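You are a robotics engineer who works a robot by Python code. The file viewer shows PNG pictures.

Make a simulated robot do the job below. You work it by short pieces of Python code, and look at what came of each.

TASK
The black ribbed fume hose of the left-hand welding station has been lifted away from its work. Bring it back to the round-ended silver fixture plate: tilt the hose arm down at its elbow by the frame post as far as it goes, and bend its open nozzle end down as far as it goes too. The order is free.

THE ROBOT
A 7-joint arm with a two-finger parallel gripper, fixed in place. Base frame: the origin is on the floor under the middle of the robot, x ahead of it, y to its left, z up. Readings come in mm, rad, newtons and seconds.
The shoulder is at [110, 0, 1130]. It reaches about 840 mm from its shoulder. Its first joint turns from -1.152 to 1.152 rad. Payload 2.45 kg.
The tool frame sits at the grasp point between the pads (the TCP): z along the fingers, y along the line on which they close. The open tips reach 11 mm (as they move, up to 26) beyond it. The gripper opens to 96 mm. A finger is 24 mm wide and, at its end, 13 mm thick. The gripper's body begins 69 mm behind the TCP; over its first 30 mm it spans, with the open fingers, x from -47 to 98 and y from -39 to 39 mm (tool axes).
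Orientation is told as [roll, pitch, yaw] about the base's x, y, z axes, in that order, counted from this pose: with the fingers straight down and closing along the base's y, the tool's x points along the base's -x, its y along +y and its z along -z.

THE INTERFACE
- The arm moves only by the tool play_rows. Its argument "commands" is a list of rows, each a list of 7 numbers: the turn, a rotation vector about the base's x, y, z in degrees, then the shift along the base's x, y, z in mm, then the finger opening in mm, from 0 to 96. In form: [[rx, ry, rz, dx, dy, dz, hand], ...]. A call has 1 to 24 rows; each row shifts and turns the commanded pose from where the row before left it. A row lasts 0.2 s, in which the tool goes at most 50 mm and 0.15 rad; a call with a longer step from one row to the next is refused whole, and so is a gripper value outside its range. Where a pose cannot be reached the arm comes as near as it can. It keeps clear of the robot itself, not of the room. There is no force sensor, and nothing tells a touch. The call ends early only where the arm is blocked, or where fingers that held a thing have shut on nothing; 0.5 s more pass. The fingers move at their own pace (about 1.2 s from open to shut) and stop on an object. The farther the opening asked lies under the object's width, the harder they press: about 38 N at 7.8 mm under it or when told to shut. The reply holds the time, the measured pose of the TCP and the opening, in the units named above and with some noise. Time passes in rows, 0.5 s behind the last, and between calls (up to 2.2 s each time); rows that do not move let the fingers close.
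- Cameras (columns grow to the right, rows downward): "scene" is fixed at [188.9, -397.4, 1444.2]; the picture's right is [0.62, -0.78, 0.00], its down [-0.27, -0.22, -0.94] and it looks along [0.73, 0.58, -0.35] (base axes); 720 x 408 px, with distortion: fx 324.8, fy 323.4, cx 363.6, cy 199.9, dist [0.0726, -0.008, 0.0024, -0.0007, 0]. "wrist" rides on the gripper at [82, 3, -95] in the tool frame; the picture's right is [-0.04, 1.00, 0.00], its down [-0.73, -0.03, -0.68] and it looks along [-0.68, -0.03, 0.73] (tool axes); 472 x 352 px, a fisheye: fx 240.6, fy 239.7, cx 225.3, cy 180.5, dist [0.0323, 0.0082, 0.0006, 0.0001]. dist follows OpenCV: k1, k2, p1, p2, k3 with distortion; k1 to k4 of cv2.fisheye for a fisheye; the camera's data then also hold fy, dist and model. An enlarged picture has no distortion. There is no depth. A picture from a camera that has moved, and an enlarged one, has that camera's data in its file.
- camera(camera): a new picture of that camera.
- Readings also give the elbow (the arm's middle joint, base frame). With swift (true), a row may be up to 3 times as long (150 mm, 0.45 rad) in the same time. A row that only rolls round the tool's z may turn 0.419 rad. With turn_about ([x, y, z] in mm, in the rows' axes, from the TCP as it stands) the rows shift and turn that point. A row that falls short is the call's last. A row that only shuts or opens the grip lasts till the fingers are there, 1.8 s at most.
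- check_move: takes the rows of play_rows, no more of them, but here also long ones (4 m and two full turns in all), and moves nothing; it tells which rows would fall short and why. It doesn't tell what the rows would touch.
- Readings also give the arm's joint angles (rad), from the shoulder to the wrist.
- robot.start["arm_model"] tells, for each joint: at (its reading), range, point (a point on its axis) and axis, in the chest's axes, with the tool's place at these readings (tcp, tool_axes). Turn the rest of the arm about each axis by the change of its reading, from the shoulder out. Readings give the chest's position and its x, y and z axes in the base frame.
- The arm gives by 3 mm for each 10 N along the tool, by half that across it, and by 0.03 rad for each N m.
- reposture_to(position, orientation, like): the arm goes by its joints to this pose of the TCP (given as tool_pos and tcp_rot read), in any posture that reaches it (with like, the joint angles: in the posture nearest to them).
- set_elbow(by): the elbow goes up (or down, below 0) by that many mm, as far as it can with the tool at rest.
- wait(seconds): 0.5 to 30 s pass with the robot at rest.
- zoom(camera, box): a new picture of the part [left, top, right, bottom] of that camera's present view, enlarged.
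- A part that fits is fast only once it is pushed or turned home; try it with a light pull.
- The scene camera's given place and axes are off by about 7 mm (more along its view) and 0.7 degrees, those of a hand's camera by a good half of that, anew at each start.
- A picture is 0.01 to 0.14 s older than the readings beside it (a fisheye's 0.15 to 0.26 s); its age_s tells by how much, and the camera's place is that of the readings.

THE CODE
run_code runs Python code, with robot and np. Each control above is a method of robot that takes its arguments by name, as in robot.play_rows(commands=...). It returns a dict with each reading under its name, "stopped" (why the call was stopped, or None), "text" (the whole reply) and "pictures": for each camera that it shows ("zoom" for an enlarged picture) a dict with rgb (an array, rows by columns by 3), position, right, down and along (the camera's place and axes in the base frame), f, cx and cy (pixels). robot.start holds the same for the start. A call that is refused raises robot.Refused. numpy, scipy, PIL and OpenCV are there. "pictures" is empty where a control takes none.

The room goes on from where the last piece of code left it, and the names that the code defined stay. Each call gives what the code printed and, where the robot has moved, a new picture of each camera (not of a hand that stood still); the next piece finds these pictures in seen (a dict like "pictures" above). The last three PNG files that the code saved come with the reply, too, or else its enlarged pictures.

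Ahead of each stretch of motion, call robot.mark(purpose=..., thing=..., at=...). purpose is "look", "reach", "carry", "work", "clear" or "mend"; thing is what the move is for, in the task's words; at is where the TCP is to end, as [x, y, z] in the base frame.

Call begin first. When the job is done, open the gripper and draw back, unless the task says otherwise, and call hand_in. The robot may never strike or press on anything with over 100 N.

Request:
begin()

```text
The code runs in /workdir/runs/start0.
clock: 0.0
tool_pos: [357.4, -38.8, 1339.1]
tcp_rot: [0.0, 0.001, 0.001]
width: 96.1
joint angles: [0.072, -0.176, -0.063, 1.485, -0.012, 1.833, -0.136]
elbow: [82.0, -0.5, 1453.6]
chest position: [110.0, 1.4, 1130.9]
chest axes: [[1.0, 0.0, 0.0], [0.0, 1.0, 0.0], [0.0, 0.0, 1.0]]
at 0 s; pictures: scene, wrist
```

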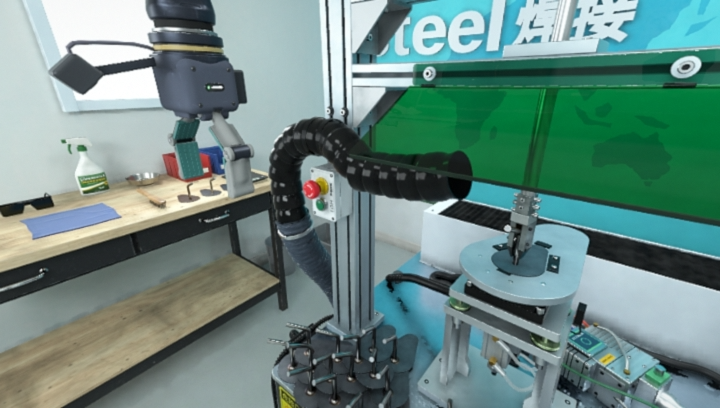

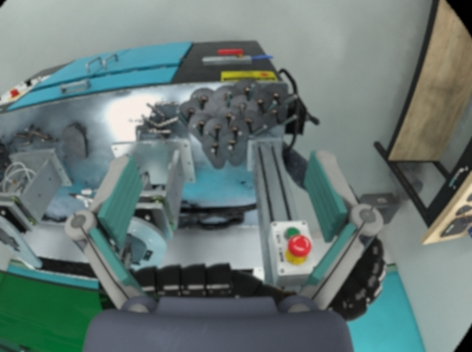

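```python
print(robot.start.keys())
print(robot.start['text'])
print(robot.start['arm_model'])
for k,p in robot.start['pictures'].items():
    print(k,{a:b for a,b in p.items() if a!='rgb'})
z1=robot.zoom(camera='scene',box=[250,90,490,260])
z2=robot.zoom(camera='scene',box=[380,120,620,320])
z3=robot.zoom(camera='wrist',box=[80,170,400,350])
```

```text
dict_keys(['stopped', 'text', 'clock', 'tool_pos', 'tcp_rot', 'width', 'joint angles', 'elbow', 'chest position', 'chest axes', 'pictures', 'arm_model'])
clock: 0.0
tool_pos: [357.4, -38.8, 1339.1]
tcp_rot: [0.0, 0.001, 0.001]
width: 96.1
joint angles: [0.072, -0.176, -0.063, 1.485, -0.012, 1.833, -0.136]
elbow: [82.0, -0.5, 1453.6]
chest position: [110.0, 1.4, 1130.9]
chest axes: [[1.0, 0.0, 0.0], [0.0, 1.0, 0.0], [0.0, 0.0, 1.0]]
{'at': [0.07086, -0.17593, -0.06283, 1.48458, -0.01134, 1.83242, -0.13561], 'range': [[-1.11701, 1.11701], [-1.46608, 2.05949], [-2.56563, 2.56563], [0.03491, 2.56563], [-2.86234, 2.86234], [-2.00713, 2.00713], [-3.00197, 3.00197]], 'point': [[0.0, 0.0, -116.0], [0.0, 0.0, 0.0], [-16.9, 1.2, 95.2], [-29.1, 0.3, 322.3], [54.8, -11.5, 373.8], [248.5, -37.9, 426.1], [248.5, -37.9, 361.1]], 'axis': [[0.0, 0.0, -1.0], [0.0708, 0.9975, 0.0], [-0.1745, 0.0124, 0.9846], [0.1323, 0.9912, 0.011], [0.9571, -0.1306, 0.2587], [0.1352, 0.9908, 0.0], [0.0, 0.0, -1.0]], 'slides': [False, False, False, False, False, False, False], 'tcp': [248.5, -37.9, 209.5], 'tool_axes': [[-1.0, 0.0, 0.0], [0.0, 1.0, 0.0], [0.0, 0.0, -1.0]]}
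scene {'position': array([ 188.9, -397.4, 1444.2]), 'right': array([ 0.6216, -0.7834,  0.    ]), 'down': array([-0.2729, -0.2165, -0.9374]), 'along': array([ 0.7343,  0.5826, -0.3483]), 'f': 324.8, 'cx': 363.6, 'cy': 199.9, 'fy': 323.4, 'dist': array([ 0.0726, -0.008 ,  0.0024, -0.0007,  0.    ]), 'model': 'radial', 'age_s': 0.037}
wrist {'position': array([ 276. ,  -34.8, 1434.6]), 'right': array([3.960e-02, 9.992e-01, 9.000e-04]), 'down': array([ 0.7338, -0.0297,  0.6787]), 'along': array([ 0.6782, -0.0262, -0.7344]), 'f': 240.6, 'cx': 225.3, 'cy': 180.5, 'fy': 239.7, 'dist': array([0.0323, 0.0082, 0.0006, 0.0001]), 'model': 'fisheye', 'age_s': 0.205}
at 0 s; pictures: 002_zoom.png, 003_zoom.png, 004_zoom.png
```

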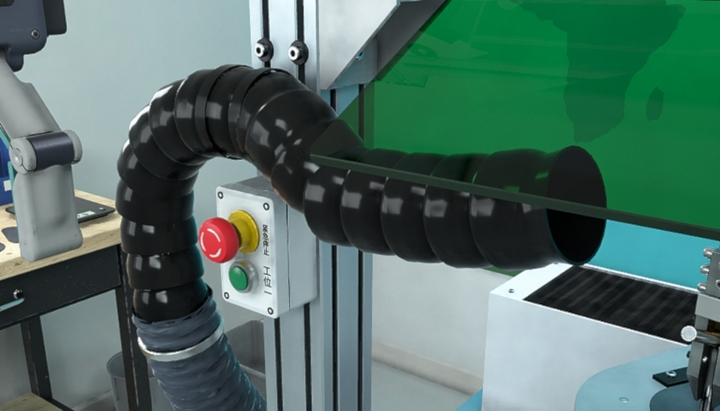

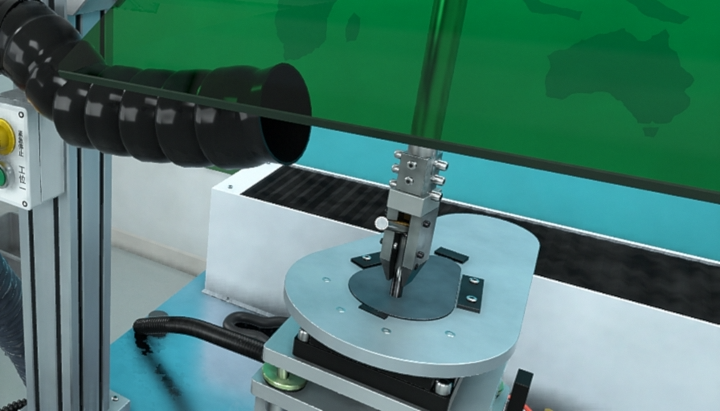

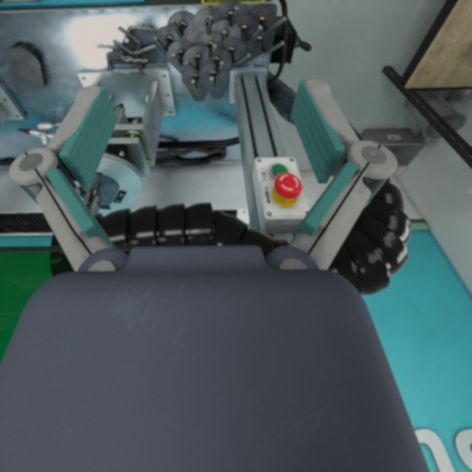

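```python
import cv2
from PIL import Image
S0=robot.start['pictures']['scene'];W0=robot.start['pictures']['wrist']
def ray(p,u,v):
    K=np.array([[p['f'],0,p['cx']],[0,p.get('fy',p['f']),p['cy']],[0,0,1.]])
    pt=np.array([[[u,v]]],float)
    if p.get('model')=='fisheye':
        xd=(u-p['cx'])/p['f']; yd=(v-p['cy'])/p['fy']; rd=np.hypot(xd,yd); k=p['dist']; th=rd
        for _ in range(30): th=rd/(1+k[0]*th**2+k[1]*th**4+k[2]*th**6+k[3]*th**8)
        d=np.array([np.sin(th)*xd/max(rd,1e-9),np.sin(th)*yd/max(rd,1e-9),np.cos(th)])
    elif p.get('dist') is not None:
        x,y=cv2.undistortPoints(pt,K,np.array(p['dist'],float))[0,0]; d=np.array([x,y,1])
    else:
        d=np.array([(u-p['cx'])/p['f'],(v-p['cy'])/p.get('fy',p['f']),1])
    d=d[0]*np.array(p['right'])+d[1]*np.array(p['down'])+d[2]*np.array(p['along'])
    return np.array(p['position'],float),d/np.linalg.norm(d)
def proj(p,X):
    X=np.atleast_2d(np.array(X,float))-p['position']
    c=np.stack([X@p['right'],X@p['down'],X@p['along']],1)
    if p.get('model')=='fisheye':
        r=np.hypot(c[:,0],c[:,1]); th=np.arctan2(r,c[:,2]); k=p['dist']
        rd=th*(1+k[0]*th**2+k[1]*th**4+k[2]*th**6+k[3]*th**8)
        return np.stack([p['cx']+p['f']*rd*c[:,0]/r,p['cy']+p['fy']*rd*c[:,1]/r],1)
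    K=np.array([[p['f'],0,p['cx']],[0,p.get('fy',p['f']),p['cy']],[0,0,1.]])
    D=np.array(p['dist'],float) if p.get('dist') is not None else np.zeros(5)
    return cv2.projectPoints(c,np.zeros(3),np.zeros(3),K,D)[0][:,0]
def tri(*rs):
    A=np.zeros((3,3));b=np.zeros(3)
    for o,d in rs:
        M=np.eye(3)-np.outer(d,d);A+=M;b+=M@o
    X=np.linalg.solve(A,b)
    return X,[float(np.linalg.norm(np.cross(X-o,d))) for o,d in rs]
def atp(r,ax,val):
    o,d=r; return o+d*(val-o[ax])/d[ax]
np.set_printoptions(precision=1,suppress=True)
for z in (z1,z2,z3):
    print({a:b for a,b in z['pictures']['zoom'].items() if a!='rgb'})
z4=robot.zoom(camera='wrist',box=[230,190,400,330])
z5=robot.zoom(camera='wrist',box=[70,190,240,330])
z6=robot.zoom(camera='wrist',box=[0,200,150,350])
```

```text
{'position': array([ 188.9, -397.4, 1444.2]), 'right': array([ 0.6, -0.8,  0. ]), 'down': array([-0.3, -0.2, -0.9]), 'along': array([ 0.7,  0.6, -0.3]), 'f': 786.5, 'cx': 344.6, 'cy': 265.6, 'age_s': 0.037}
{'position': array([ 188.9, -397.4, 1444.2]), 'right': array([ 0.6, -0.8,  0. ]), 'down': array([-0.3, -0.2, -0.9]), 'along': array([ 0.7,  0.6, -0.3]), 'f': 671.0, 'cx': 88.0, 'cy': 165.2, 'age_s': 0.037}
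{'position': array([ 276. ,  -34.8, 1434.6]), 'right': array([0., 1., 0.]), 'down': array([ 0.7, -0. ,  0.7]), 'along': array([ 0.7, -0. , -0.7]), 'f': 251.2, 'cx': 205.9, 'cy': 112.9, 'age_s': 0.205}
at 0 s; pictures: 005_zoom.png, 006_zoom.png, 007_zoom.png
```

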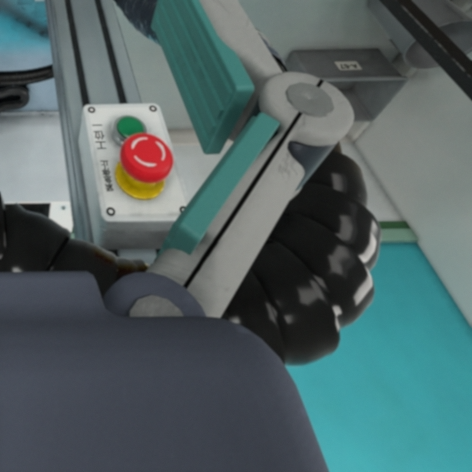

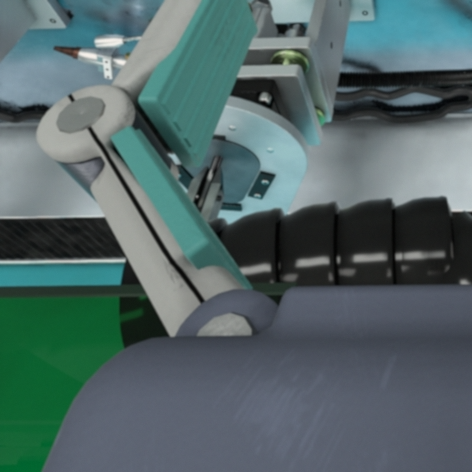

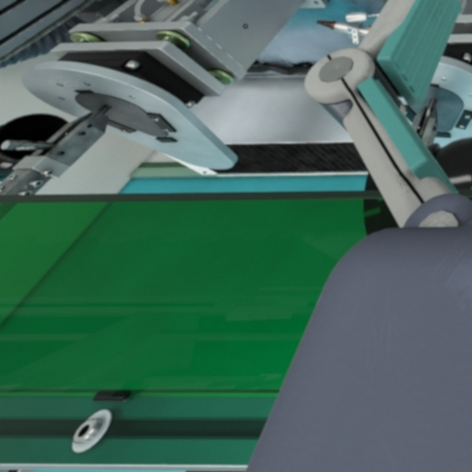

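```python
Z=[None]+[z['pictures']['zoom'] for z in (z1,z2,z3,z4,z5,z6)]
print('red',tri(ray(Z[1],213,241),ray(Z[4],148,153)))
print('green',tri(ray(Z[1],238,277),ray(Z[4],130,127)))
print('box screw TR',tri(ray(Z[1],267,206),ray(Z[4],111,211)))
print('box screw BR',tri(ray(Z[1],271,310),ray(Z[4],92,110)))
print('box screw BL',tri(ray(Z[1],226,295),ray(Z[4],153,108)))
print('hole plate',tri(ray(Z[2],326,280),ray(Z[5],267,149)))
print('hole plate',tri(ray(Z[2],340,310),ray(Z[5],233,128)))
# screen lower edge: plane intersections
def plane(p,a,b):
    o,d1=ray(p,*a);_,d2=ray(p,*b);n=np.cross(d1,d2);n/=np.linalg.norm(n);return o,n
def hit(r,pl):
    o,d=r;return o+d*((pl[0]-o)@pl[1])/(d@pl[1])
pl=plane(Z[6],(0,199),(364,194))
for uv in [(312,157),(500,193),(719,236)]: print('screen edge',hit(ray(Z[1],*uv),pl))
print('screen edge',hit(ray(Z[2],719,196),pl))
z7=robot.zoom(camera='scene',box=[310,125,420,215])
z8=robot.zoom(camera='scene',box=[380,130,490,220])
z9=robot.zoom(camera='scene',box=[310,0,520,170])
Z+= [z['pictures']['zoom'] for z in (z7,z8,z9)]
```

```text
red (array([ 606.1,   73.7, 1235. ]), [0.7999428970763579, 0.7999428970762391])
green (array([ 630.5,   72.3, 1195.2]), [1.4425667378691507, 1.4425667378690836])
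box screw TR (array([ 642.6,   45.1, 1262.5]), [0.333572239679418, 0.3335722396797244])
box screw BR (array([ 642.2,   45.1, 1167.5]), [1.2474432358777527, 1.2474432358776397])
box screw BL (array([ 641.5,  101. , 1167.5]), [1.2834655797375207, 1.2834655797375971])
hole plate (array([ 743.3, -233.8, 1132.7]), [0.8347955325005041, 0.834795532500673])
hole plate (array([ 706.8, -259.6, 1130.1]), [0.33326855338124123, 0.33326855338118444])
screen edge [ 552.1  -83.4 1337.7]
screen edge [ 570.7 -203.7 1330.9]
screen edge [ 598.3 -311.7 1321. ]
screen edge [ 582.9 -446.9 1326.2]
at 0 s; pictures: 008_zoom.png, 009_zoom.png, 010_zoom.png
```

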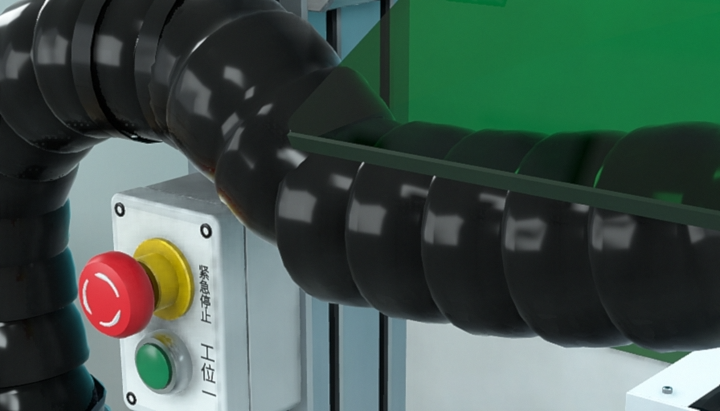

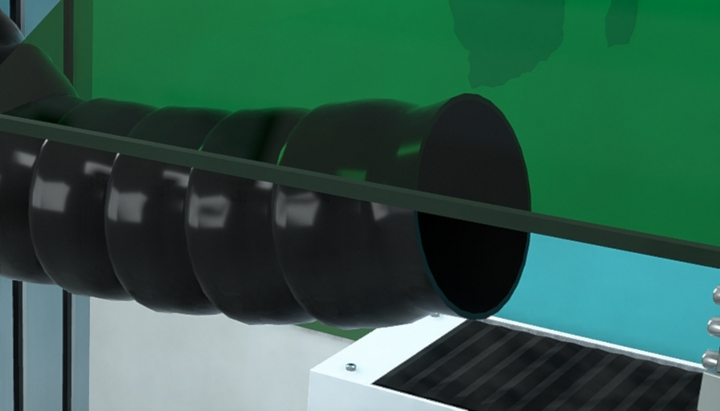

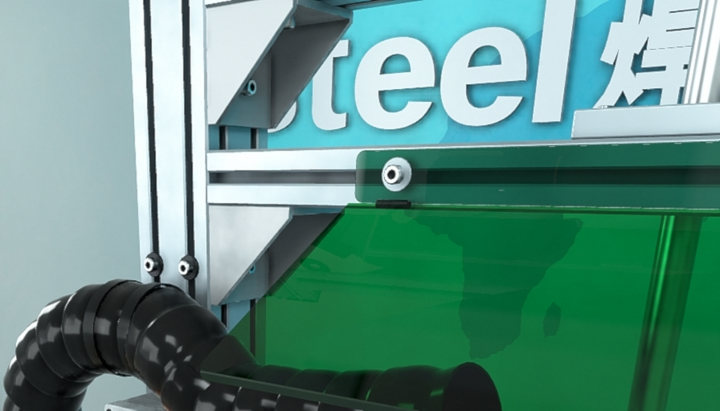

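```python
from scipy.optimize import least_squares
# post front: box side rear edge at y~38
for uv in [(317,296),(291,312)]:
    print('box side',atp(ray(Z[1],*uv),1,38))
for x in (680,690,700):
    c=atp(ray(Z[9],348,206),0,x);print('screen top corner',c,'low corner',atp(ray(Z[7],290,134),1,c[1]))
# rim
rim=[(470,94),(446,102),(428,133),(418,185),(417,225),(425,270),(445,303),(478,319),(505,305),(523,270),(530,225),(527,175),(514,130),(495,103)]
def circ_res(p,pts,C,n,R):
    out=[]
    for uv in pts:
        X=hit(ray(p,*uv),(C,n));out.append(np.linalg.norm(X-C)-R)
    return np.array(out)
def nv(a,e): return np.array([np.sin(a)*np.cos(e),-np.cos(a)*np.cos(e),np.sin(e)])
for a0,e0 in [(0,0),(-1.5,0),(0.3,0.3)]:
    r=least_squares(lambda q:circ_res(Z[8],rim,q[:3],nv(q[3],q[4]),38),[650,-200,1300,a0,e0])
    print(r.x[:3],np.degrees(r.x[3:]),r.cost)
# rim's leftmost in wrist
for x in (600,630,660,690): print(atp(ray(Z[5],121,305),0,x), atp(ray(Z[8],417,215),0,x),atp(ray(Z[8],473,207),0,x))
z10=robot.zoom(camera='wrist',box=[130,235,270,320]);Z.append(z10['pictures']['zoom'])
z11=robot.zoom(camera='scene',box=[260,100,380,200]);Z.append(z11['pictures']['zoom'])
def gam(p,name,g=0.5,s=2):
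    a=(255*(p['rgb']/255.)**g).astype(np.uint8)
    Image.fromarray(cv2.resize(a,None,fx=s,fy=s,interpolation=cv2.INTER_CUBIC)).save(name)
gam(Z[10],'a.png');gam(Z[11],'b.png');gam(Z[1],'c.png')
```

```text
box side [ 696.8   38.  1166. ]
box side [ 661.1   38.  1162.2]
screen top corner [ 680.  -103.6 1432.1] low corner [ 527.8 -103.6 1345.8]
screen top corner [ 690.   -97.6 1431.9] low corner [ 534.7  -97.6 1343.8]
screen top corner [ 700.   -91.6 1431.6] low corner [ 541.6  -91.6 1341.8]
[ 653.8 -215.8 1306.9] [-5.1 14. ] 1.4924729357571134
[ 652.6 -213.8 1306.7] [-128.8    0.9] 1.9325500627568357
[ 653.8 -215.8 1306.9] [-5.1 14. ] 1.4924729357568371
[ 600.  -234.6 1329. ] [ 600.  -218.6 1317.1] [ 600.  -235.9 1322.7]
[ 630.  -253.1 1319.2] [ 630.  -205.6 1307.8] [ 630.  -224.1 1313.8]
[ 660.  -271.6 1309.4] [ 660.  -192.5 1298.6] [ 660.  -212.3 1305. ]
[ 690.  -290.1 1299.7] [ 690.  -179.5 1289.3] [ 690.  -200.5 1296.1]
at 0 s; pictures: a.png, b.png, c.png
```

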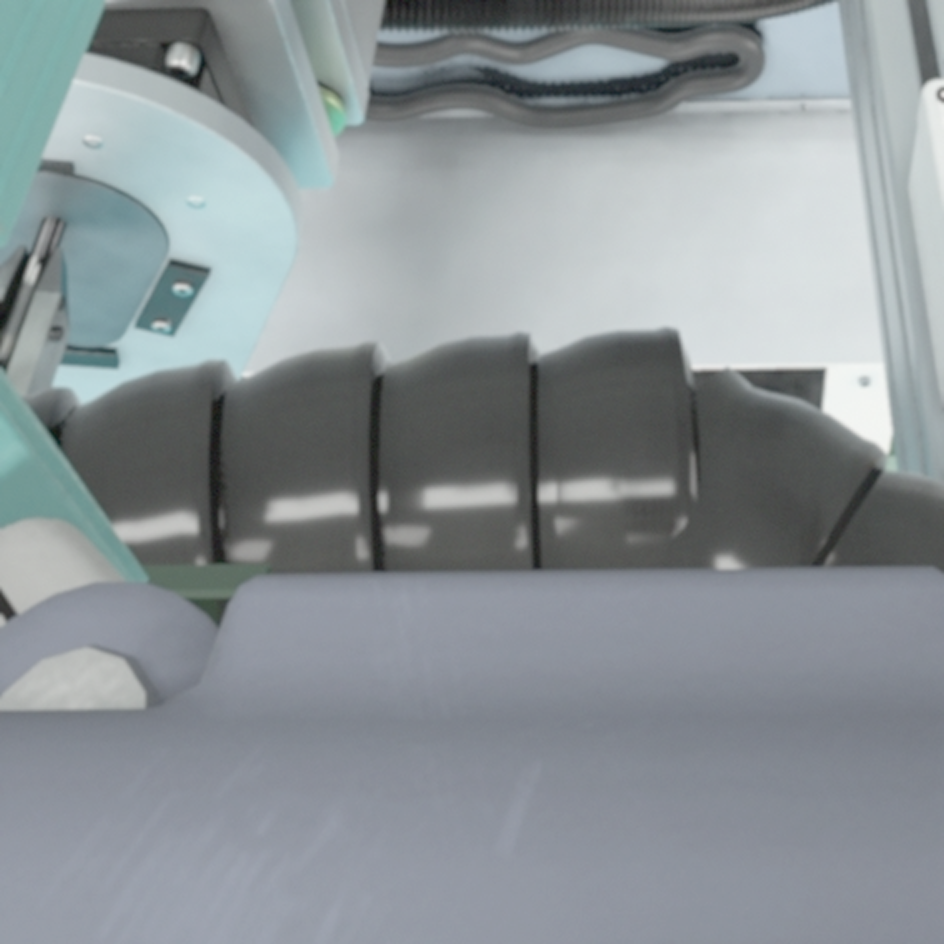

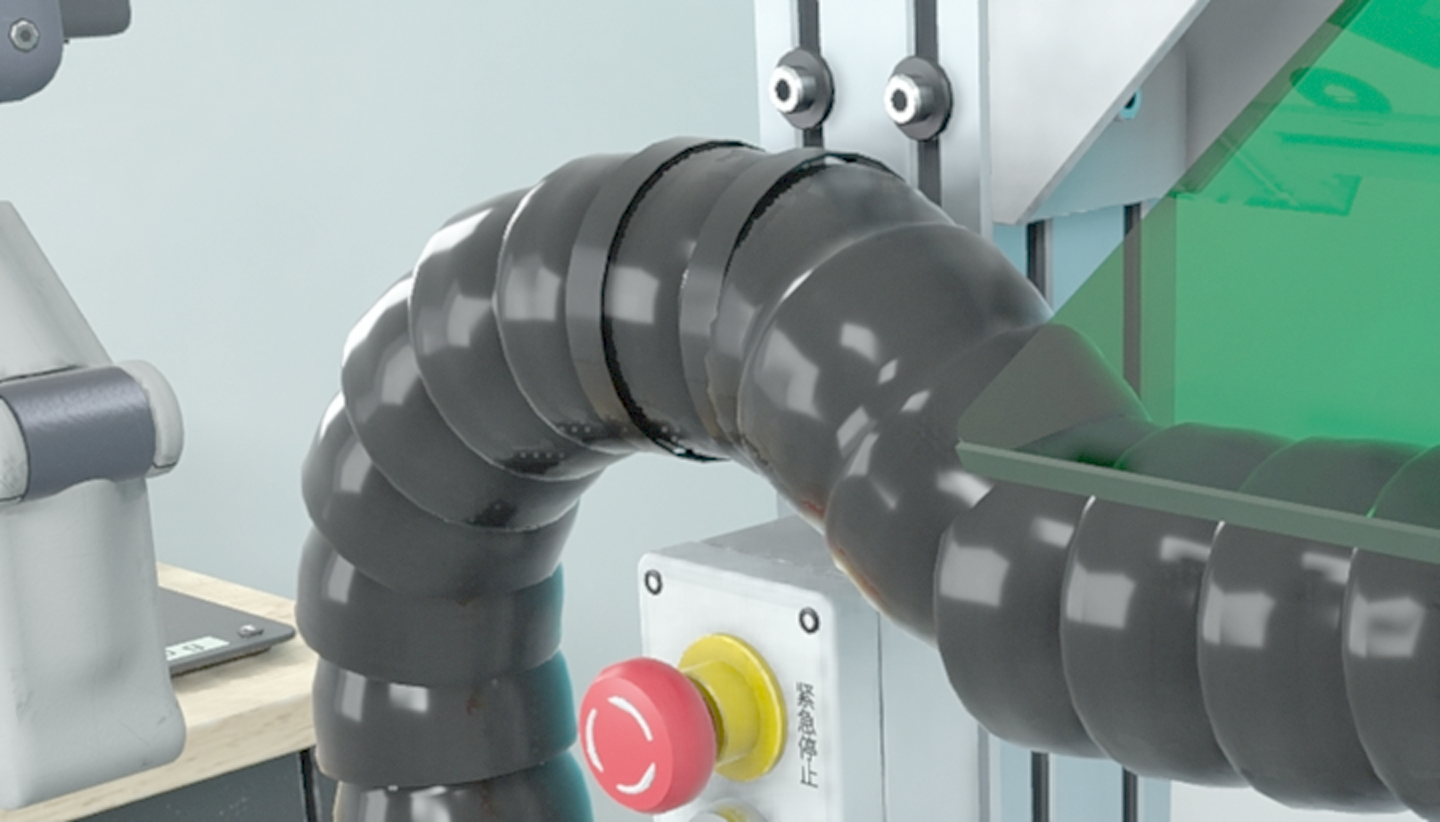

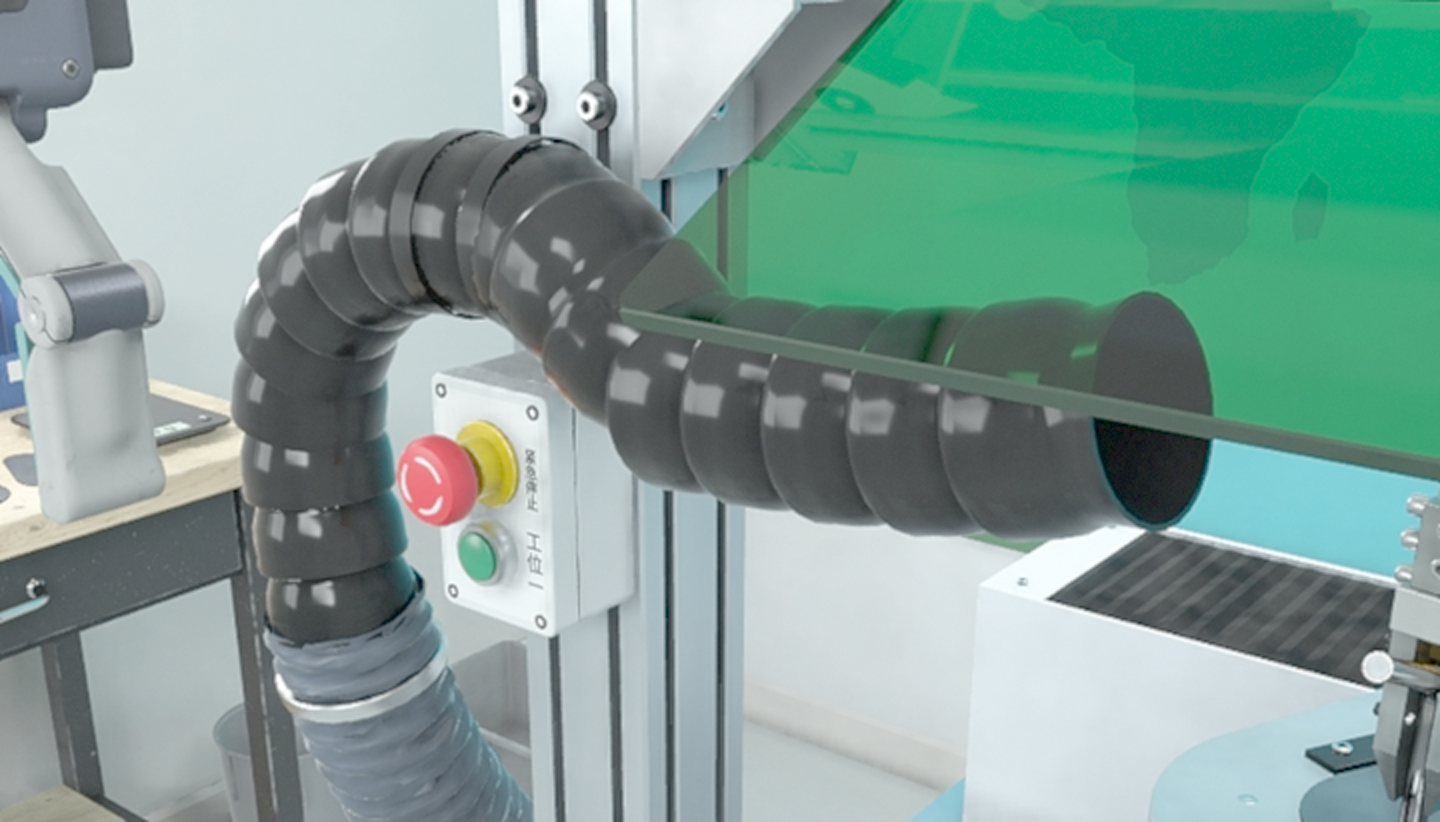

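```python
print('corner',tri(ray(Z[10],134,284),ray(Z[11],480,232)))
ribsS={1:[(297,163),(281,185),(275,220),(281,262),(300,288)],
2:[(364,163),(351,190),(346,225),(350,268),(367,303)],
3:[(435,177),(426,205),(422,240),(427,285),(444,320)],
4:[(509,190),(503,220),(502,250),(508,295),(524,333)],
5:[(596,210),(591,240),(593,280),(603,315),(622,343)]}
ribsW={1:[(341,168),(346,200),(347,240)],2:[(265,172),(266,220),(266,280)],3:[(188,176),(187,220),(188,280)],4:[(112,184),(107,220),(107,275)]}
for i in (1,2,3,4):
    def f(q):
        n=nv(q[3],q[4])
        r1=circ_res(Z[7],ribsS[i],q[:3],n,q[5])
        t=np.linspace(0,2*np.pi,2000);e1=np.cross(n,[0,0,1]);e1/=np.linalg.norm(e1);e2=np.cross(n,e1)
        P=q[:3]+q[5]*(np.outer(np.cos(t),e1)+np.outer(np.sin(t),e2));uv=proj(Z[10],P)
        r2=[0.4*np.min(np.linalg.norm(uv-np.array(w),axis=1)) for w in ribsW[i]]
        r3=[0.4*(uv[:,1].min()-(ribsW[i][0][1]-3))]
        return np.r_[r1,r2,r3,q[3]*5,(q[4]-.15)*3]
    r=least_squares(f,[640,-30*i,1280,0,0.15,36],diff_step=1e-4)
    print(i,r.x[:3],np.degrees(r.x[3:5]),r.x[5],r.cost)
for x in (630,645,660):
    print(x)
    for nme,uv in [('strap1',(340,150)),('strap2',(400,157)),('segA',(440,185)),('segB',(490,235)),('seg1',(545,295))]:
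        print(nme,atp(ray(Z[11],*uv),0,x))
for uv in [(285,285),(300,330),(400,370),(480,365),(540,240),(460,213),(330,245)]: print('plate',atp(ray(Z[2],*uv),2,1131))
```

```text
corner (array([ 522.2, -108.6, 1345.5]), [1.065786276439131, 1.0657862764390462])
1 [ 622.7  -37.6 1285.1] [0.  7.7] 28.26217395708336 0.28886836330819865
2 [ 625.   -76.2 1291.7] [-2.   3.8] 34.58989217523784 0.9259838260555838
3 [ 622.1 -110.5 1293.2] [0.6 6.9] 34.01812933246613 1.436909574960169
4 [ 617.6 -142.2 1297. ] [6.6 8.7] 32.94174721378615 2.3121209631216946
630
strap1 [ 630.    72.2 1339.4]
strap2 [ 630.    32.9 1340.2]
segA [ 630.     8.5 1330.3]
segB [ 630.   -20.6 1311.6]
seg1 [ 630.   -51.5 1289.5]
645
strap1 [ 645.    88.2 1335.8]
strap2 [ 645.    47.5 1336.7]
segA [ 645.    22.3 1326.4]
segB [ 645.    -7.8 1307.1]
seg1 [ 645.   -39.7 1284.3]
660
strap1 [ 660.   104.2 1332.2]
strap2 [ 660.    62.1 1333.1]
segA [ 660.    36.2 1322.5]
segB [ 660.     5.1 1302.6]
seg1 [ 660.   -27.9 1279. ]
plate [ 716.1 -206.7 1131. ]
plate [ 656.5 -244.8 1131. ]
plate [ 653.  -322.2 1131. ]
plate [ 696.2 -367.2 1131. ]
plate [ 965.4 -376.1 1131. ]
plate [ 988.3 -297.1 1131. ]
plate [ 819.7 -210.5 1131. ]
at 0 s; pictures: none, as the robot has not moved
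```

```python
tcp=np.array(robot.start['tool_pos'])
for n,uv in [('pin',(310,97)),('knuckle out',(354,110)),('base pin',(155,312))]:
    print(n,atp(ray(Z[4],*uv),0,343)-tcp)
for n,uv in [('pin',(75,115)),('knuckle out',(37,135))]:
    print(n,atp(ray(Z[5],*uv),0,343)-tcp)
for n,uv in [('tip in',(303,80)),('tip out',(327,85)),('tip in',(103,86)),('tip out',(80,90)),('pad base',(345,150))]:
    print(n,atp(ray(Z[3],*uv),0,345.4)-tcp)
za=robot.zoom(camera='scene',box=[30,0,290,210]);zb=robot.zoom(camera='scene',box=[260,220,600,408]);zc=robot.zoom(camera='wrist',box=[100,60,310,240])
Z+= [z['pictures']['zoom'] for z in (za,zb,zc)]
```

```text
pin [-14.4  55.9  44.8]
knuckle out [-14.4  61.6  47.6]
base pin [-14.4  21.6  76.8]
pin [-14.4 -58.4  44.7]
knuckle out [-14.4 -62.6  48.5]
tip in [-12.   46.3  -0.1]
tip out [-12.   55.7   4.3]
tip in [-12.  -47.4  -0.6]
tip out [-12.  -57.5   2. ]
pad base [-12.   48.9  41.1]
at 0 s; pictures: 013_zoom.png, 014_zoom.png, 015_zoom.png
```

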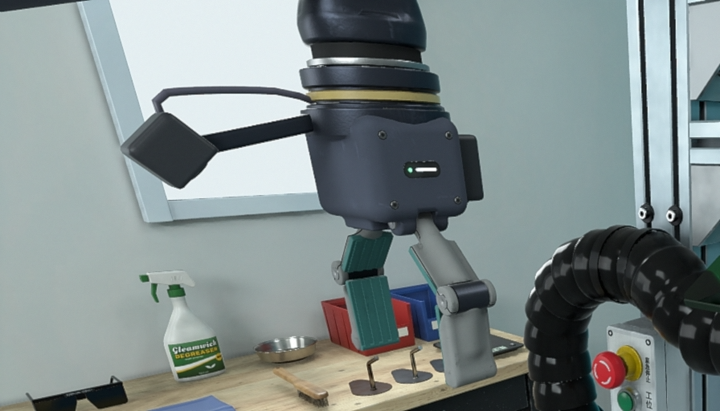

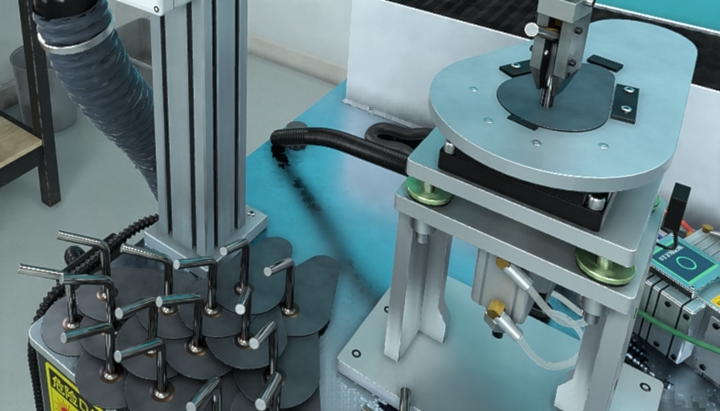

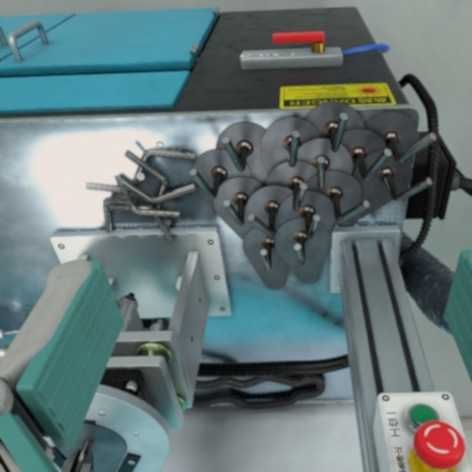

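```python
from scipy.spatial.transform import Rotation as Rot, Slerp
AM=robot.start['arm_model'];CH=np.array([110,0,1130.])
def fk(q):
    R=np.eye(3);t=np.zeros(3);pts=[]
    for i in range(7):
        p=np.array(AM['point'][i]);a=np.array(AM['axis'][i]);pts.append(R@p+t+CH)
        Ri=Rot.from_rotvec(a/np.linalg.norm(a)*(q[i]-AM['at'][i])).as_matrix()
        t=R@(p-Ri@p)+t;R=R@Ri
    return R@np.array(AM['tcp'])+t+CH,R@np.array(AM['tool_axes']).T,np.array(pts)
R0=np.diag([-1.,1,-1])
def Rread(r): return Rot.from_euler('xyz',r['tcp_rot']).as_matrix()@R0
def Rtool(pitch,slope,yaw=0):
    # slope: hose direction (towards the nozzle) above horizontal; pitch: hand slants up about the hose's axis
    B=np.array([[0,-1,0],[0,0,-1],[1,0,0.]]).T
    return Rot.from_euler('z',yaw,degrees=True).as_matrix()@Rot.from_euler('x',-slope,degrees=True).as_matrix()@Rot.from_euler('y',-pitch,degrees=True).as_matrix()@B
def rows_from(poses,P,R,hand=96):
    rows=[]
    for i,(p,r) in enumerate(poses):
        h=hand[i] if hasattr(hand,'__len__') else hand
        rows.append([float(v) for v in np.r_[Rot.from_matrix(r@R.T).as_rotvec(degrees=True),p-P,h]]);P,R=p,r
    return rows
def ik(q,P,R):
    q=np.array(q,float)
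    for _ in range(60):
        p,r,_p=fk(q);e=np.r_[(P-p)/300,Rot.from_matrix(R@r.T).as_rotvec()]
        J=np.zeros((6,7))
        for i in range(7):
            d=q.copy();d[i]+=1e-5;p2,r2,_p=fk(d);J[:,i]=np.r_[(p2-p)/300,Rot.from_matrix(r2@r.T).as_rotvec()]/1e-5
        q+=0.5*J.T@np.linalg.solve(J@J.T+1e-4*np.eye(6),e)
    return q
Pc=np.array(robot.start['tool_pos']);Rc=R0.copy()
Rg=Rtool(27,12);Hc=np.array([628,-200,1309.])
Pg=Hc+10*Rg[:,2]+3*Rg[:,1];Ppre=Pg-125*Rg[:,2]+8*Rg[:,1]
print(Pg,Ppre,Rot.from_matrix(Rg@Rc.T).magnitude())
N=20;sl=Slerp([0,1],Rot.from_matrix([Rc,Rg]))
w=np.minimum(1,np.minimum(np.arange(1,N+1),np.arange(N,0,-1))/2.5);s=np.cumsum(w)/w.sum();s[-1]=1
Pm=np.array([500,-170,1240.])
poses=[((1-t)**2*Pc+2*t*(1-t)*Pm+t*t*Ppre,sl(t).as_matrix()) for t in s]
GP=np.array([[x,y,z] for x in(-14,14) for y,z in[(61,11),(-61,11),(66,-45),(-66,-45),(63,-15),(-63,-15)]]+[[x,y,z] for x in(-47,47) for y in(-42,42) for z in(-69,-110,-160,-210)]+[[x,y,z] for x in(75,125) for y in(-25,25) for z in(-75,-130)],float)
def scr_clear(p,r):
    G=p+GP@r.T;a=np.array([522,1341.]);b=np.array([675,1428.]);X=G[:,[0,2]]
    t=np.clip((X-a)@(b-a)/((b-a)@(b-a)),0,1);d=np.linalg.norm(X-a-np.outer(t,b-a),axis=1)
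    return np.hypot(d,np.maximum(0,G[:,1]+105)).min()
q=robot.start['joint angles']
np.set_printoptions(precision=2)
for p,r in poses:
    q=ik(q,p,r);print(p,q,fk(q)[2][3],round(scr_clear(p,r)))
print(scr_clear(Pg,Rg))
rows=rows_from(poses,Pc,Rc)
print(robot.check_move(commands=rows)['text'])
```

```text
[ 638.3 -199.6 1310.8] [ 530.5 -212.9 1248.3] 2.5229393485434692
[ 363.55  -44.46 1334.84] [ 0.07 -0.19 -0.06  1.51 -0.04  1.78 -0.16] [  77.06    0.58 1451.93] 132
[ 375.52  -55.54 1326.63] [ 0.06 -0.21 -0.05  1.57 -0.11  1.67 -0.21] [  70.68    1.   1451.21] 123
[ 389.9   -68.91 1316.94] [ 0.06 -0.24 -0.04  1.64 -0.18  1.52 -0.25] [  61.54    1.53 1449.96] 111
[ 403.61  -81.76 1307.88] [ 0.05 -0.27 -0.04  1.73 -0.25  1.37 -0.28] [  51.74    2.07 1448.32] 95
[ 416.66  -94.09 1299.46] [ 0.06 -0.3  -0.04  1.82 -0.32  1.21 -0.31] [  41.98    2.71 1446.37] 81
[ 429.05 -105.9  1291.67] [ 0.06 -0.33 -0.04  1.92 -0.4   1.04 -0.32] [  33.      3.68 1444.3 ] 68
[ 440.78 -117.19 1284.51] [ 0.08 -0.35 -0.04  2.01 -0.49  0.86 -0.31] [  25.65    5.43 1442.38] 56
[ 451.84 -127.96 1278.  ] [ 0.11 -0.37 -0.03  2.11 -0.61  0.67 -0.28] [  20.99    8.92 1441.  ] 47
[ 462.24 -138.2  1272.11] [ 0.18 -0.37 -0.01  2.2  -0.76  0.47 -0.21] [  20.74   16.39 1440.62] 39
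[ 471.98 -147.92 1266.86] [ 0.39 -0.36  0.1   2.29 -1.02  0.23 -0.02] [  29.3    35.76 1441.34] 33
[ 481.06 -157.12 1262.25] [ 1.29 -0.48  0.71  2.36 -1.13 -0.27  0.14] [  91.12  131.14 1425.25] 30
[ 489.48 -165.8  1258.27] [ 1.59 -0.53  0.89  2.42 -0.82 -0.56 -0.18] [ 134.48  148.79 1416.33] 27
[ 497.23 -173.96 1254.92] [ 1.79 -0.51  1.05  2.47 -0.63 -0.79 -0.42] [ 165.26  137.38 1417.75] 27
[ 504.32 -181.6  1252.21] [ 1.99 -0.44  1.24  2.49 -0.51 -1.01 -0.63] [ 186.65  106.32 1425.88] 27
[ 510.75 -188.71 1250.13] [ 2.29 -0.36  1.53  2.48 -0.46 -1.21 -0.82] [ 205.49   66.17 1432.04] 28
[ 516.52 -195.3  1248.69] [ 2.62 -0.44  1.78  2.45 -0.46 -1.46 -0.85] [ 247.49   48.4  1418.93] 30
[ 521.63 -201.37 1247.89] [ 2.81 -0.57  1.92  2.4  -0.43 -1.69 -0.86] [ 289.69   33.33 1397.07] 32
[ 526.07 -206.92 1247.71] [ 2.95 -0.67  2.    2.33 -0.39 -1.88 -0.88] [ 320.83   14.07 1375.11] 32
[ 529.15 -210.99 1248.03] [ 3.04 -0.74  2.05  2.26 -0.37 -2.01 -0.9 ] [ 339.13   -2.13 1358.52] 33
[ 530.53 -212.89 1248.35] [ 3.08 -0.78  2.08  2.22 -0.35 -2.06 -0.91] [ 346.52  -10.13 1350.64] 33
13.911341942377414
every row is in reach
at 0 s; pictures: scene, wrist
```

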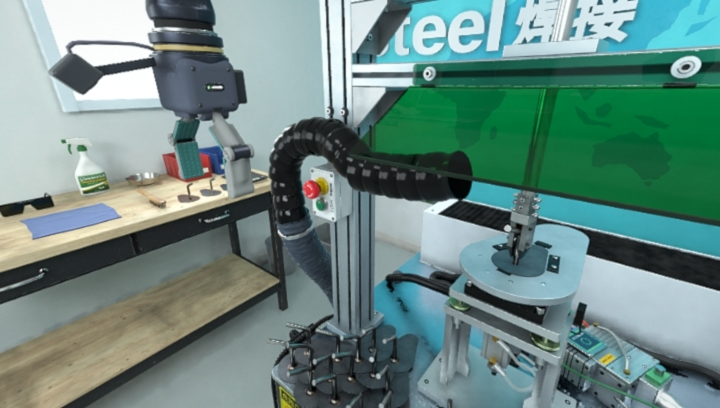

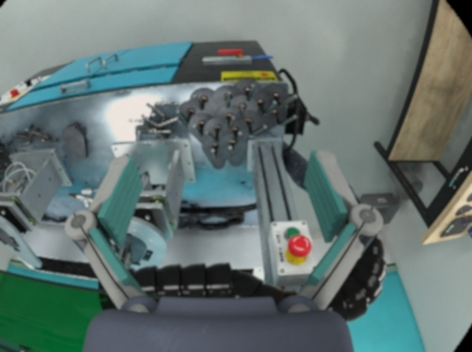

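```python
lim=np.array(AM['range'])
def ikb(q0,P,R,qref=None,w=0.003):
    qref=np.array(q0 if qref is None else qref,float)
    def f(q):
        p,r,_=fk(q);return np.r_[(P-p)/300,Rot.from_matrix(R@r.T).as_rotvec(),w*(q-qref)*np.array([2,1,2,1,1,1,1])]
    r=least_squares(f,np.clip(q0,lim[:,0]+1e-3,lim[:,1]-1e-3),bounds=(lim[:,0],lim[:,1]));return r.x,np.linalg.norm(r.fun[:6])
for j1 in (0.0,0.4,0.8,1.1):
    q,e=ikb([j1,.3,0,2.2,-.6,-1.5,-1],Ppre,Rg);print(q,round(e,4),fk(q)[2][3],fk(q)[2][5])
qpre,_=ikb([.6,.3,0,2.2,-.6,-1.5,-1],Ppre,Rg)
print('g',ikb(qpre,Pg,Rg));print('low',ikb(qpre,np.array([635,-165,1180.]),Rtool(10,-35)))
q0=np.array(robot.start['joint angles'])
# orientation as in a joint move, position on a clear curve
poses=[]
for t in s:
    r=fk(q0+(qpre-q0)*t)[1]
    poses.append(((1-t)**2*Pc+2*t*(1-t)*Pm+t*t*Ppre,r))
poses[-1]=(Ppre,Rg)
q=q0
for (p,r),t in zip(poses,s):
    q,e=ikb(q,p,r);print(p,q,round(e,3),round(scr_clear(p,r)),'| joint move',fk(q0+(qpre-q0)*t)[0],round(scr_clear(*fk(q0+(qpre-q0)*t)[:2])))
rows=rows_from(poses,Pc,Rc);print(max(np.linalg.norm(r[:3]) for r in rows))
c=robot.check_move(commands=rows);print(c['text'],c.keys())
```

```text
[ 0.46  0.49 -0.39  2.22 -0.7  -1.84 -1.32] 0.0 [ 262.27  -87.42 1401.84] [ 337.54 -233.33 1152.16]
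[ 0.62  0.47 -0.21  2.22 -0.75 -1.78 -1.38] 0.0 [ 245.27 -103.69 1405.09] [ 337.54 -233.33 1152.16]
[ 0.79  0.46 -0.01  2.22 -0.79 -1.73 -1.44] 0.0 [ 228.87 -119.57 1406.22] [ 337.54 -233.34 1152.16]
[ 0.91  0.47  0.13  2.22 -0.82 -1.68 -1.48] 0.0 [ 216.72 -131.46 1405.78] [ 337.53 -233.34 1152.16]
g (array([ 0.57,  0.47, -0.01,  1.88, -0.61, -1.39, -1.33]), np.float64(8.8697261287339e-06))
low (array([ 0.52,  0.5 ,  0.1 ,  2.15, -0.35, -1.24, -0.84]), np.float64(1.535285362946266e-05))
[ 363.55  -44.46 1334.84] [ 0.07 -0.19 -0.07  1.52 -0.03  1.77 -0.15] 0.0 133 | joint move [ 374.82  -47.96 1331.64] 122
[ 375.52  -55.54 1326.63] [ 0.07 -0.23 -0.07  1.58 -0.07  1.64 -0.18] 0.0 126 | joint move [ 406.38  -68.67 1317.38] 94
[ 389.9   -68.91 1316.94] [ 0.07 -0.26 -0.06  1.67 -0.13  1.48 -0.21] 0.0 115 | joint move [ 442.67  -96.44 1301.97] 65
[ 403.61  -81.76 1307.88] [ 0.07 -0.3  -0.06  1.76 -0.2   1.32 -0.24] 0.0 99 | joint move [ 475.34 -125.02 1289.18] 38
[ 416.66  -94.09 1299.46] [ 0.07 -0.33 -0.05  1.85 -0.28  1.15 -0.26] 0.0 85 | joint move [ 504.4  -153.11 1278.84] 17
[ 429.05 -105.9  1291.67] [ 0.07 -0.36 -0.05  1.95 -0.36  0.98 -0.28] 0.0 71 | joint move [ 529.94 -179.54 1270.64] 2
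[ 440.78 -117.19 1284.51] [ 0.08 -0.37 -0.06  2.04 -0.47  0.8  -0.29] 0.0 59 | joint move [ 552.1  -203.33 1264.2 ] 3
[ 451.84 -127.96 1278.  ] [ 0.1  -0.38 -0.06  2.13 -0.59  0.63 -0.27] 0.0 48 | joint move [ 570.97 -223.7  1259.13] 15
[ 462.24 -138.2  1272.11] [ 0.13 -0.38 -0.07  2.22 -0.77  0.44 -0.21] 0.0 39 | joint move [ 586.62 -240.09 1255.01] 8
[ 471.98 -147.92 1266.86] [ 0.21 -0.37 -0.05  2.29 -1.11  0.25 -0.  ] 0.0 32 | joint move [ 599.01 -252.2  1251.54] 4
[ 481.06 -157.12 1262.25] [ 0.04 -0.35 -0.24  2.36 -2.05  0.22  0.78] 0.0 28 | joint move [ 608.05 -259.94 1248.48] 15
[ 489.48 -165.8  1258.27] [-0.12 -0.32 -0.45  2.41 -2.79  0.32  1.35] 0.0 26 | joint move [ 613.54 -263.42 1245.73] 24
[ 497.23 -173.96 1254.92] [-0.68 -0.43 -0.97  2.44 -2.86  0.51  1.15] 0.0 26 | joint move [ 615.28 -262.98 1243.32] 33
[ 504.32 -181.6  1252.21] [-1.02 -0.73 -1.22  2.45 -2.86  0.65  0.76] 0.0 28 | joint move [ 613.01 -259.11 1241.4 ] 46
[ 510.75 -188.71 1250.13] [-1.12 -1.02 -1.25  2.44 -2.86  0.66  0.4 ] 0.037 29 | joint move [ 606.51 -252.47 1240.21] 49
[ 516.52 -195.3  1248.69] [-1.12 -1.26 -1.24  2.42 -2.86  0.55  0.11] 0.097 30 | joint move [ 595.62 -243.83 1240.01] 45
[ 521.63 -201.37 1247.89] [-1.12 -1.47 -1.24  2.39 -2.86  0.41 -0.14] 0.144 30 | joint move [ 580.22 -234.05 1241.05] 44
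[ 526.07 -206.92 1247.71] [-1.12 -1.47 -1.23  2.32 -2.86  0.29 -0.19] 0.21 31 | joint move [ 560.3  -224.02 1243.51] 41
[ 529.15 -210.99 1248.03] [-1.12 -1.47 -1.23  2.28 -2.86  0.2  -0.23] 0.278 32 | joint move [ 541.15 -216.41 1246.52] 33
[ 530.53 -212.89 1248.35] [-1.12 -1.47 -1.22  2.25 -2.86  0.16 -0.24] 0.315 33 | joint move [ 530.53 -212.89 1248.35] 33
8.593512288872276
every row is in reach dict_keys(['stopped', 'text', 'every row is in reach', 'pictures'])
at 0 s; pictures: scene, wrist
```

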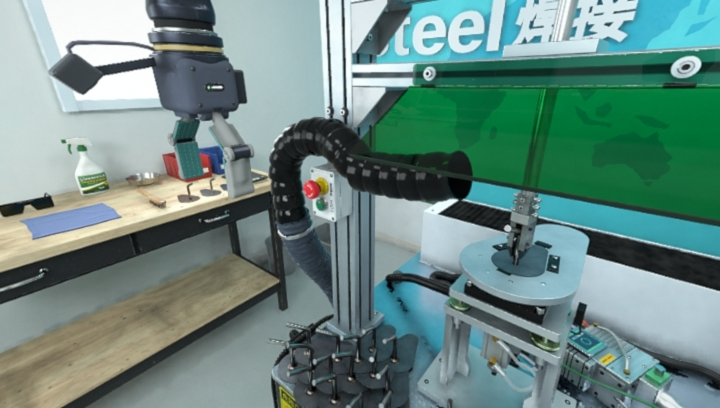

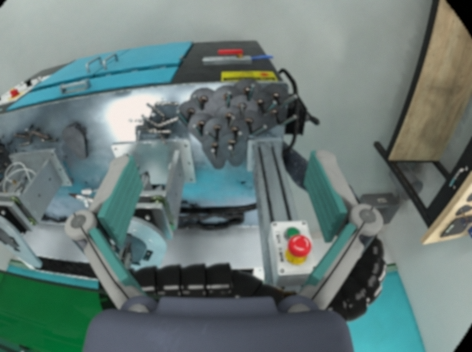

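```python
qpre,_=ikb([.72,.45,-.05,2.2,-.75,-1.7,-1.4],Ppre,Rg)
N=24
w=np.minimum(1,np.minimum(np.arange(1,N+1),np.arange(N,0,-1))/2.5);s=np.cumsum(w)/w.sum();s[-1]=1
def qpath(c,t):
    a=q0+(qpre-q0)/3+c[:7];b=q0+2*(qpre-q0)/3+c[7:]
    return (1-t)**3*q0+3*t*(1-t)**2*a+3*t*t*(1-t)*b+t**3*qpre
def cost(c):
    out=[]
    for t in np.linspace(0.05,0.95,14):
        q=qpath(c,t);p,r,_=fk(q)
        out+=list((p-((1-t)**2*Pc+2*t*(1-t)*np.array([475,-190,1245.])+t*t*Ppre))/30)
        out.append(max(0,q[3]-2.47)*40);out.append((q[2]+.06)*10)
        out.append(q[4]*6*np.exp(-(q[5]/.7)**2))
    return np.r_[out,c*1.5]
c=least_squares(cost,np.zeros(14)).x
poses=[fk(qpath(c,t))[:2] for t in s];poses[-1]=(Ppre,Rg)
qa=q0;qb=q0
for (p,r),t in zip(poses,s):
    qa,e=ikb(qa,p,r);qb=ik(qb,p,r);print(p.round(),round(scr_clear(p,r)),qpath(c,t),qa,qb)
rows=rows_from(poses,Pc,Rc);print(max(np.linalg.norm(r[:3]) for r in rows))
print(robot.check_move(commands=rows)['text'])
```

```text
[ 361.  -44. 1337.] 137 [ 0.09 -0.21 -0.06  1.52 -0.01  1.77 -0.16] [ 0.08 -0.21 -0.07  1.52 -0.01  1.77 -0.16] [ 0.08 -0.21 -0.07  1.52 -0.01  1.77 -0.16]
[ 368.  -54. 1332.] 137 [ 0.12 -0.26 -0.06  1.59 -0.01  1.64 -0.2 ] [ 0.09 -0.26 -0.09  1.59 -0.02  1.64 -0.2 ] [ 0.08 -0.26 -0.09  1.59 -0.02  1.64 -0.19]
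[ 378.  -66. 1326.] 127 [ 0.16 -0.32 -0.07  1.68 -0.01  1.47 -0.26] [ 0.1  -0.32 -0.11  1.68 -0.03  1.47 -0.24] [ 0.09 -0.32 -0.11  1.68 -0.03  1.47 -0.24]
[ 389.  -78. 1319.] 115 [ 0.19 -0.37 -0.07  1.77 -0.01  1.31 -0.32] [ 0.1  -0.37 -0.12  1.77 -0.04  1.31 -0.28] [ 0.09 -0.37 -0.13  1.77 -0.05  1.31 -0.28]
[ 399.  -89. 1312.] 104 [ 0.22 -0.4  -0.07  1.86 -0.    1.15 -0.38] [ 0.1  -0.41 -0.13  1.86 -0.06  1.15 -0.32] [ 0.09 -0.41 -0.14  1.86 -0.07  1.15 -0.32]
[ 410.  -99. 1305.] 94 [ 0.25 -0.43 -0.06  1.94 -0.    0.99 -0.43] [ 0.11 -0.43 -0.15  1.94 -0.08  0.99 -0.36] [ 0.09 -0.44 -0.16  1.94 -0.09  0.99 -0.35]
[ 421. -110. 1298.] 84 [ 0.27 -0.45 -0.06  2.02  0.    0.83 -0.49] [ 0.11 -0.45 -0.16  2.02 -0.11  0.83 -0.39] [ 0.09 -0.45 -0.17  2.02 -0.12  0.83 -0.38]
[ 431. -120. 1290.] 76 [ 0.29 -0.45 -0.06  2.1   0.    0.67 -0.55] [ 0.12 -0.46 -0.17  2.1  -0.14  0.67 -0.42] [ 0.1  -0.46 -0.18  2.1  -0.16  0.67 -0.4 ]
[ 440. -131. 1283.] 70 [ 0.31 -0.45 -0.06  2.17  0.    0.51 -0.61] [ 0.13 -0.46 -0.18  2.17 -0.19  0.52 -0.43] [ 0.11 -0.46 -0.18  2.17 -0.21  0.52 -0.42]
[ 448. -141. 1276.] 64 [ 0.33 -0.44 -0.06  2.24 -0.01  0.35 -0.66] [ 0.15 -0.45 -0.18  2.24 -0.26  0.36 -0.43] [ 0.15 -0.45 -0.18  2.24 -0.26  0.36 -0.43]
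[ 456. -151. 1269.] 59 [ 0.35 -0.42 -0.06  2.3  -0.01  0.19 -0.72] [ 0.2  -0.42 -0.16  2.3  -0.36  0.2  -0.4 ] [ 0.22 -0.42 -0.15  2.3  -0.33  0.2  -0.43]
[ 462. -161. 1264.] 55 [ 0.37 -0.39 -0.06  2.35 -0.03  0.03 -0.78] [ 0.34 -0.39 -0.08  2.35 -0.42  0.03 -0.39] [ 0.34 -0.39 -0.08  2.35 -0.39  0.03 -0.43]
[ 469. -170. 1259.] 51 [ 0.39 -0.35 -0.06  2.39 -0.05 -0.13 -0.84] [ 0.48 -0.35  0.01  2.39 -0.29 -0.13 -0.59] [ 0.52 -0.35  0.05  2.39 -0.4  -0.14 -0.47]
[ 476. -179. 1256.] 46 [ 0.41 -0.3  -0.06  2.43 -0.08 -0.29 -0.89] [ 0.52 -0.3   0.04  2.43 -0.19 -0.29 -0.77] [ 0.69 -0.31  0.17  2.43 -0.35 -0.3  -0.59]
[ 483. -186. 1255.] 41 [ 0.43 -0.25 -0.06  2.45 -0.11 -0.44 -0.95] [ 0.54 -0.25  0.04  2.45 -0.17 -0.45 -0.88] [ 0.79 -0.26  0.25  2.45 -0.28 -0.46 -0.73]
[ 490. -191. 1255.] 34 [ 0.45 -0.19 -0.06  2.47 -0.15 -0.6  -1.01] [ 0.55 -0.19  0.03  2.47 -0.18 -0.6  -0.98] [ 0.84 -0.2   0.29  2.47 -0.25 -0.62 -0.87]
[ 498. -196. 1256.] 28 [ 0.48 -0.12 -0.06  2.47 -0.21 -0.76 -1.07] [ 0.56 -0.12  0.02  2.47 -0.21 -0.76 -1.05] [ 0.87 -0.13  0.31  2.47 -0.25 -0.77 -1.  ]
[ 507. -199. 1257.] 23 [ 0.51 -0.04 -0.06  2.47 -0.27 -0.92 -1.12] [ 0.58 -0.04  0.01  2.47 -0.27 -0.92 -1.12] [ 0.88 -0.04  0.31  2.47 -0.28 -0.92 -1.1 ]
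[ 516. -201. 1258.] 19 [ 0.54  0.04 -0.06  2.45 -0.34 -1.07 -1.18] [ 0.59  0.04 -0.01  2.45 -0.34 -1.07 -1.18] [ 0.89  0.04  0.3   2.45 -0.34 -1.07 -1.2 ]
[ 525. -203. 1259.] 19 [ 0.58  0.13 -0.06  2.42 -0.42 -1.23 -1.24] [ 0.61  0.13 -0.03  2.42 -0.42 -1.23 -1.24] [ 0.9   0.14  0.28  2.42 -0.42 -1.21 -1.28]
[ 531. -205. 1259.] 21 [ 0.63  0.23 -0.06  2.37 -0.52 -1.39 -1.3 ] [ 0.64  0.23 -0.05  2.37 -0.52 -1.39 -1.3 ] [ 0.92  0.23  0.26  2.37 -0.53 -1.36 -1.36]
[ 534. -207. 1256.] 23 [ 0.67  0.33 -0.06  2.31 -0.63 -1.55 -1.35] [ 0.67  0.33 -0.07  2.31 -0.63 -1.55 -1.35] [ 0.94  0.34  0.23  2.31 -0.66 -1.5  -1.43]
[ 533. -211. 1251.] 29 [ 0.72  0.42 -0.07  2.25 -0.73 -1.68 -1.4 ] [ 0.69  0.42 -0.09  2.25 -0.72 -1.68 -1.39] [ 0.96  0.42  0.21  2.25 -0.77 -1.61 -1.48]
[ 531. -213. 1248.] 33 [ 0.74  0.46 -0.07  2.22 -0.78 -1.74 -1.42] [ 0.71  0.46 -0.1   2.22 -0.77 -1.75 -1.41] [ 0.97  0.47  0.2   2.22 -0.83 -1.66 -1.5 ]
8.16717567712211
every row is in reach
at 0 s; pictures: scene, wrist
```

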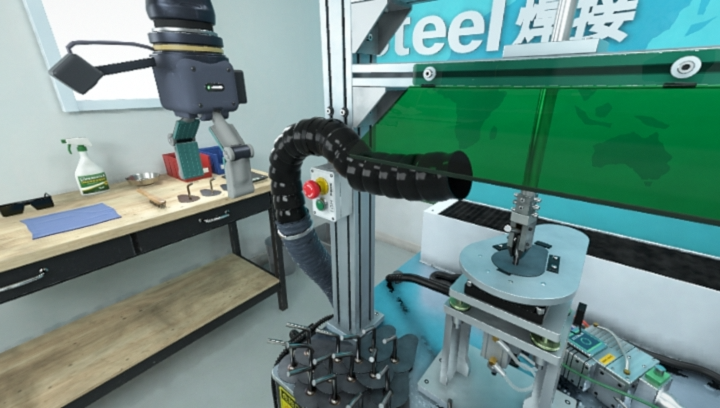

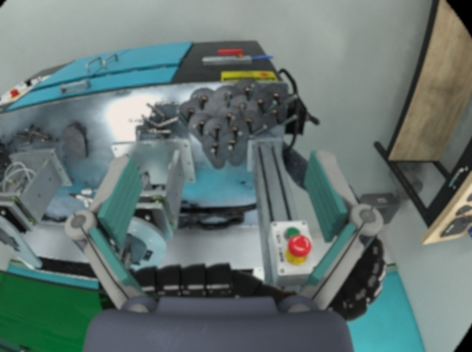

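```python
poses2=[(p+np.array([-14,0,-8.])*t+np.array([0,0,-9.])*np.exp(-((t-.82)/.15)**2)*(t<1)*min(1,(1-t)*10),r) for (p,r),t in zip(poses,s)]
print([round(scr_clear(*x)) for x in poses2])
LOG=[]
def go(poses,hand=96):
    global Pc,Rc
    r=robot.play_rows(commands=rows_from(poses,Pc,Rc,hand))
    Pc,Rc=poses[-1]
    d=np.array(r['tool_pos'])-Pc;a=Rot.from_matrix(Rread(r)@Rc.T).as_rotvec(degrees=True)
    print(r['text']);print('cmd',Pc,'dev',d,'dev tool',Rc.T@d,'rot dev',a)
    LOG.append((Pc,Rc,r));return r
robot.mark(purpose='reach',thing='nozzle end of the fume hose',at=[float(v) for v in Pg])
r=go(poses2)
```

```text
[137, 138, 128, 118, 107, 97, 89, 81, 76, 71, 67, 63, 60, 56, 52, 47, 43, 40, 37, 35, 36, 36, 41, 46]
clock: 5.2
tool_pos: [518.2, -212.6, 1241.5]
tcp_rot: [-2.043, 0.208, 1.574]
width: 96.1
joint angles: [0.911, 0.471, 0.098, 2.253, -0.843, -1.73, -1.492]
elbow: [213.6, -134.1, 1401.6]
joints allow a turn about the tool's z of: [4.538, -1.571]
chest position: [110.0, 1.4, 1130.9]
chest axes: [[1.0, 0.0, 0.0], [0.0, 1.0, 0.0], [0.0, 0.0, 1.0]]
cmd [ 516.53 -212.89 1240.35] dev [1.67 0.29 1.15] dev tool [-0.05 -0.3   2.03] rot dev [ 0.08 -0.05  0.2 ]
at 5 s; pictures: scene, wrist
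```

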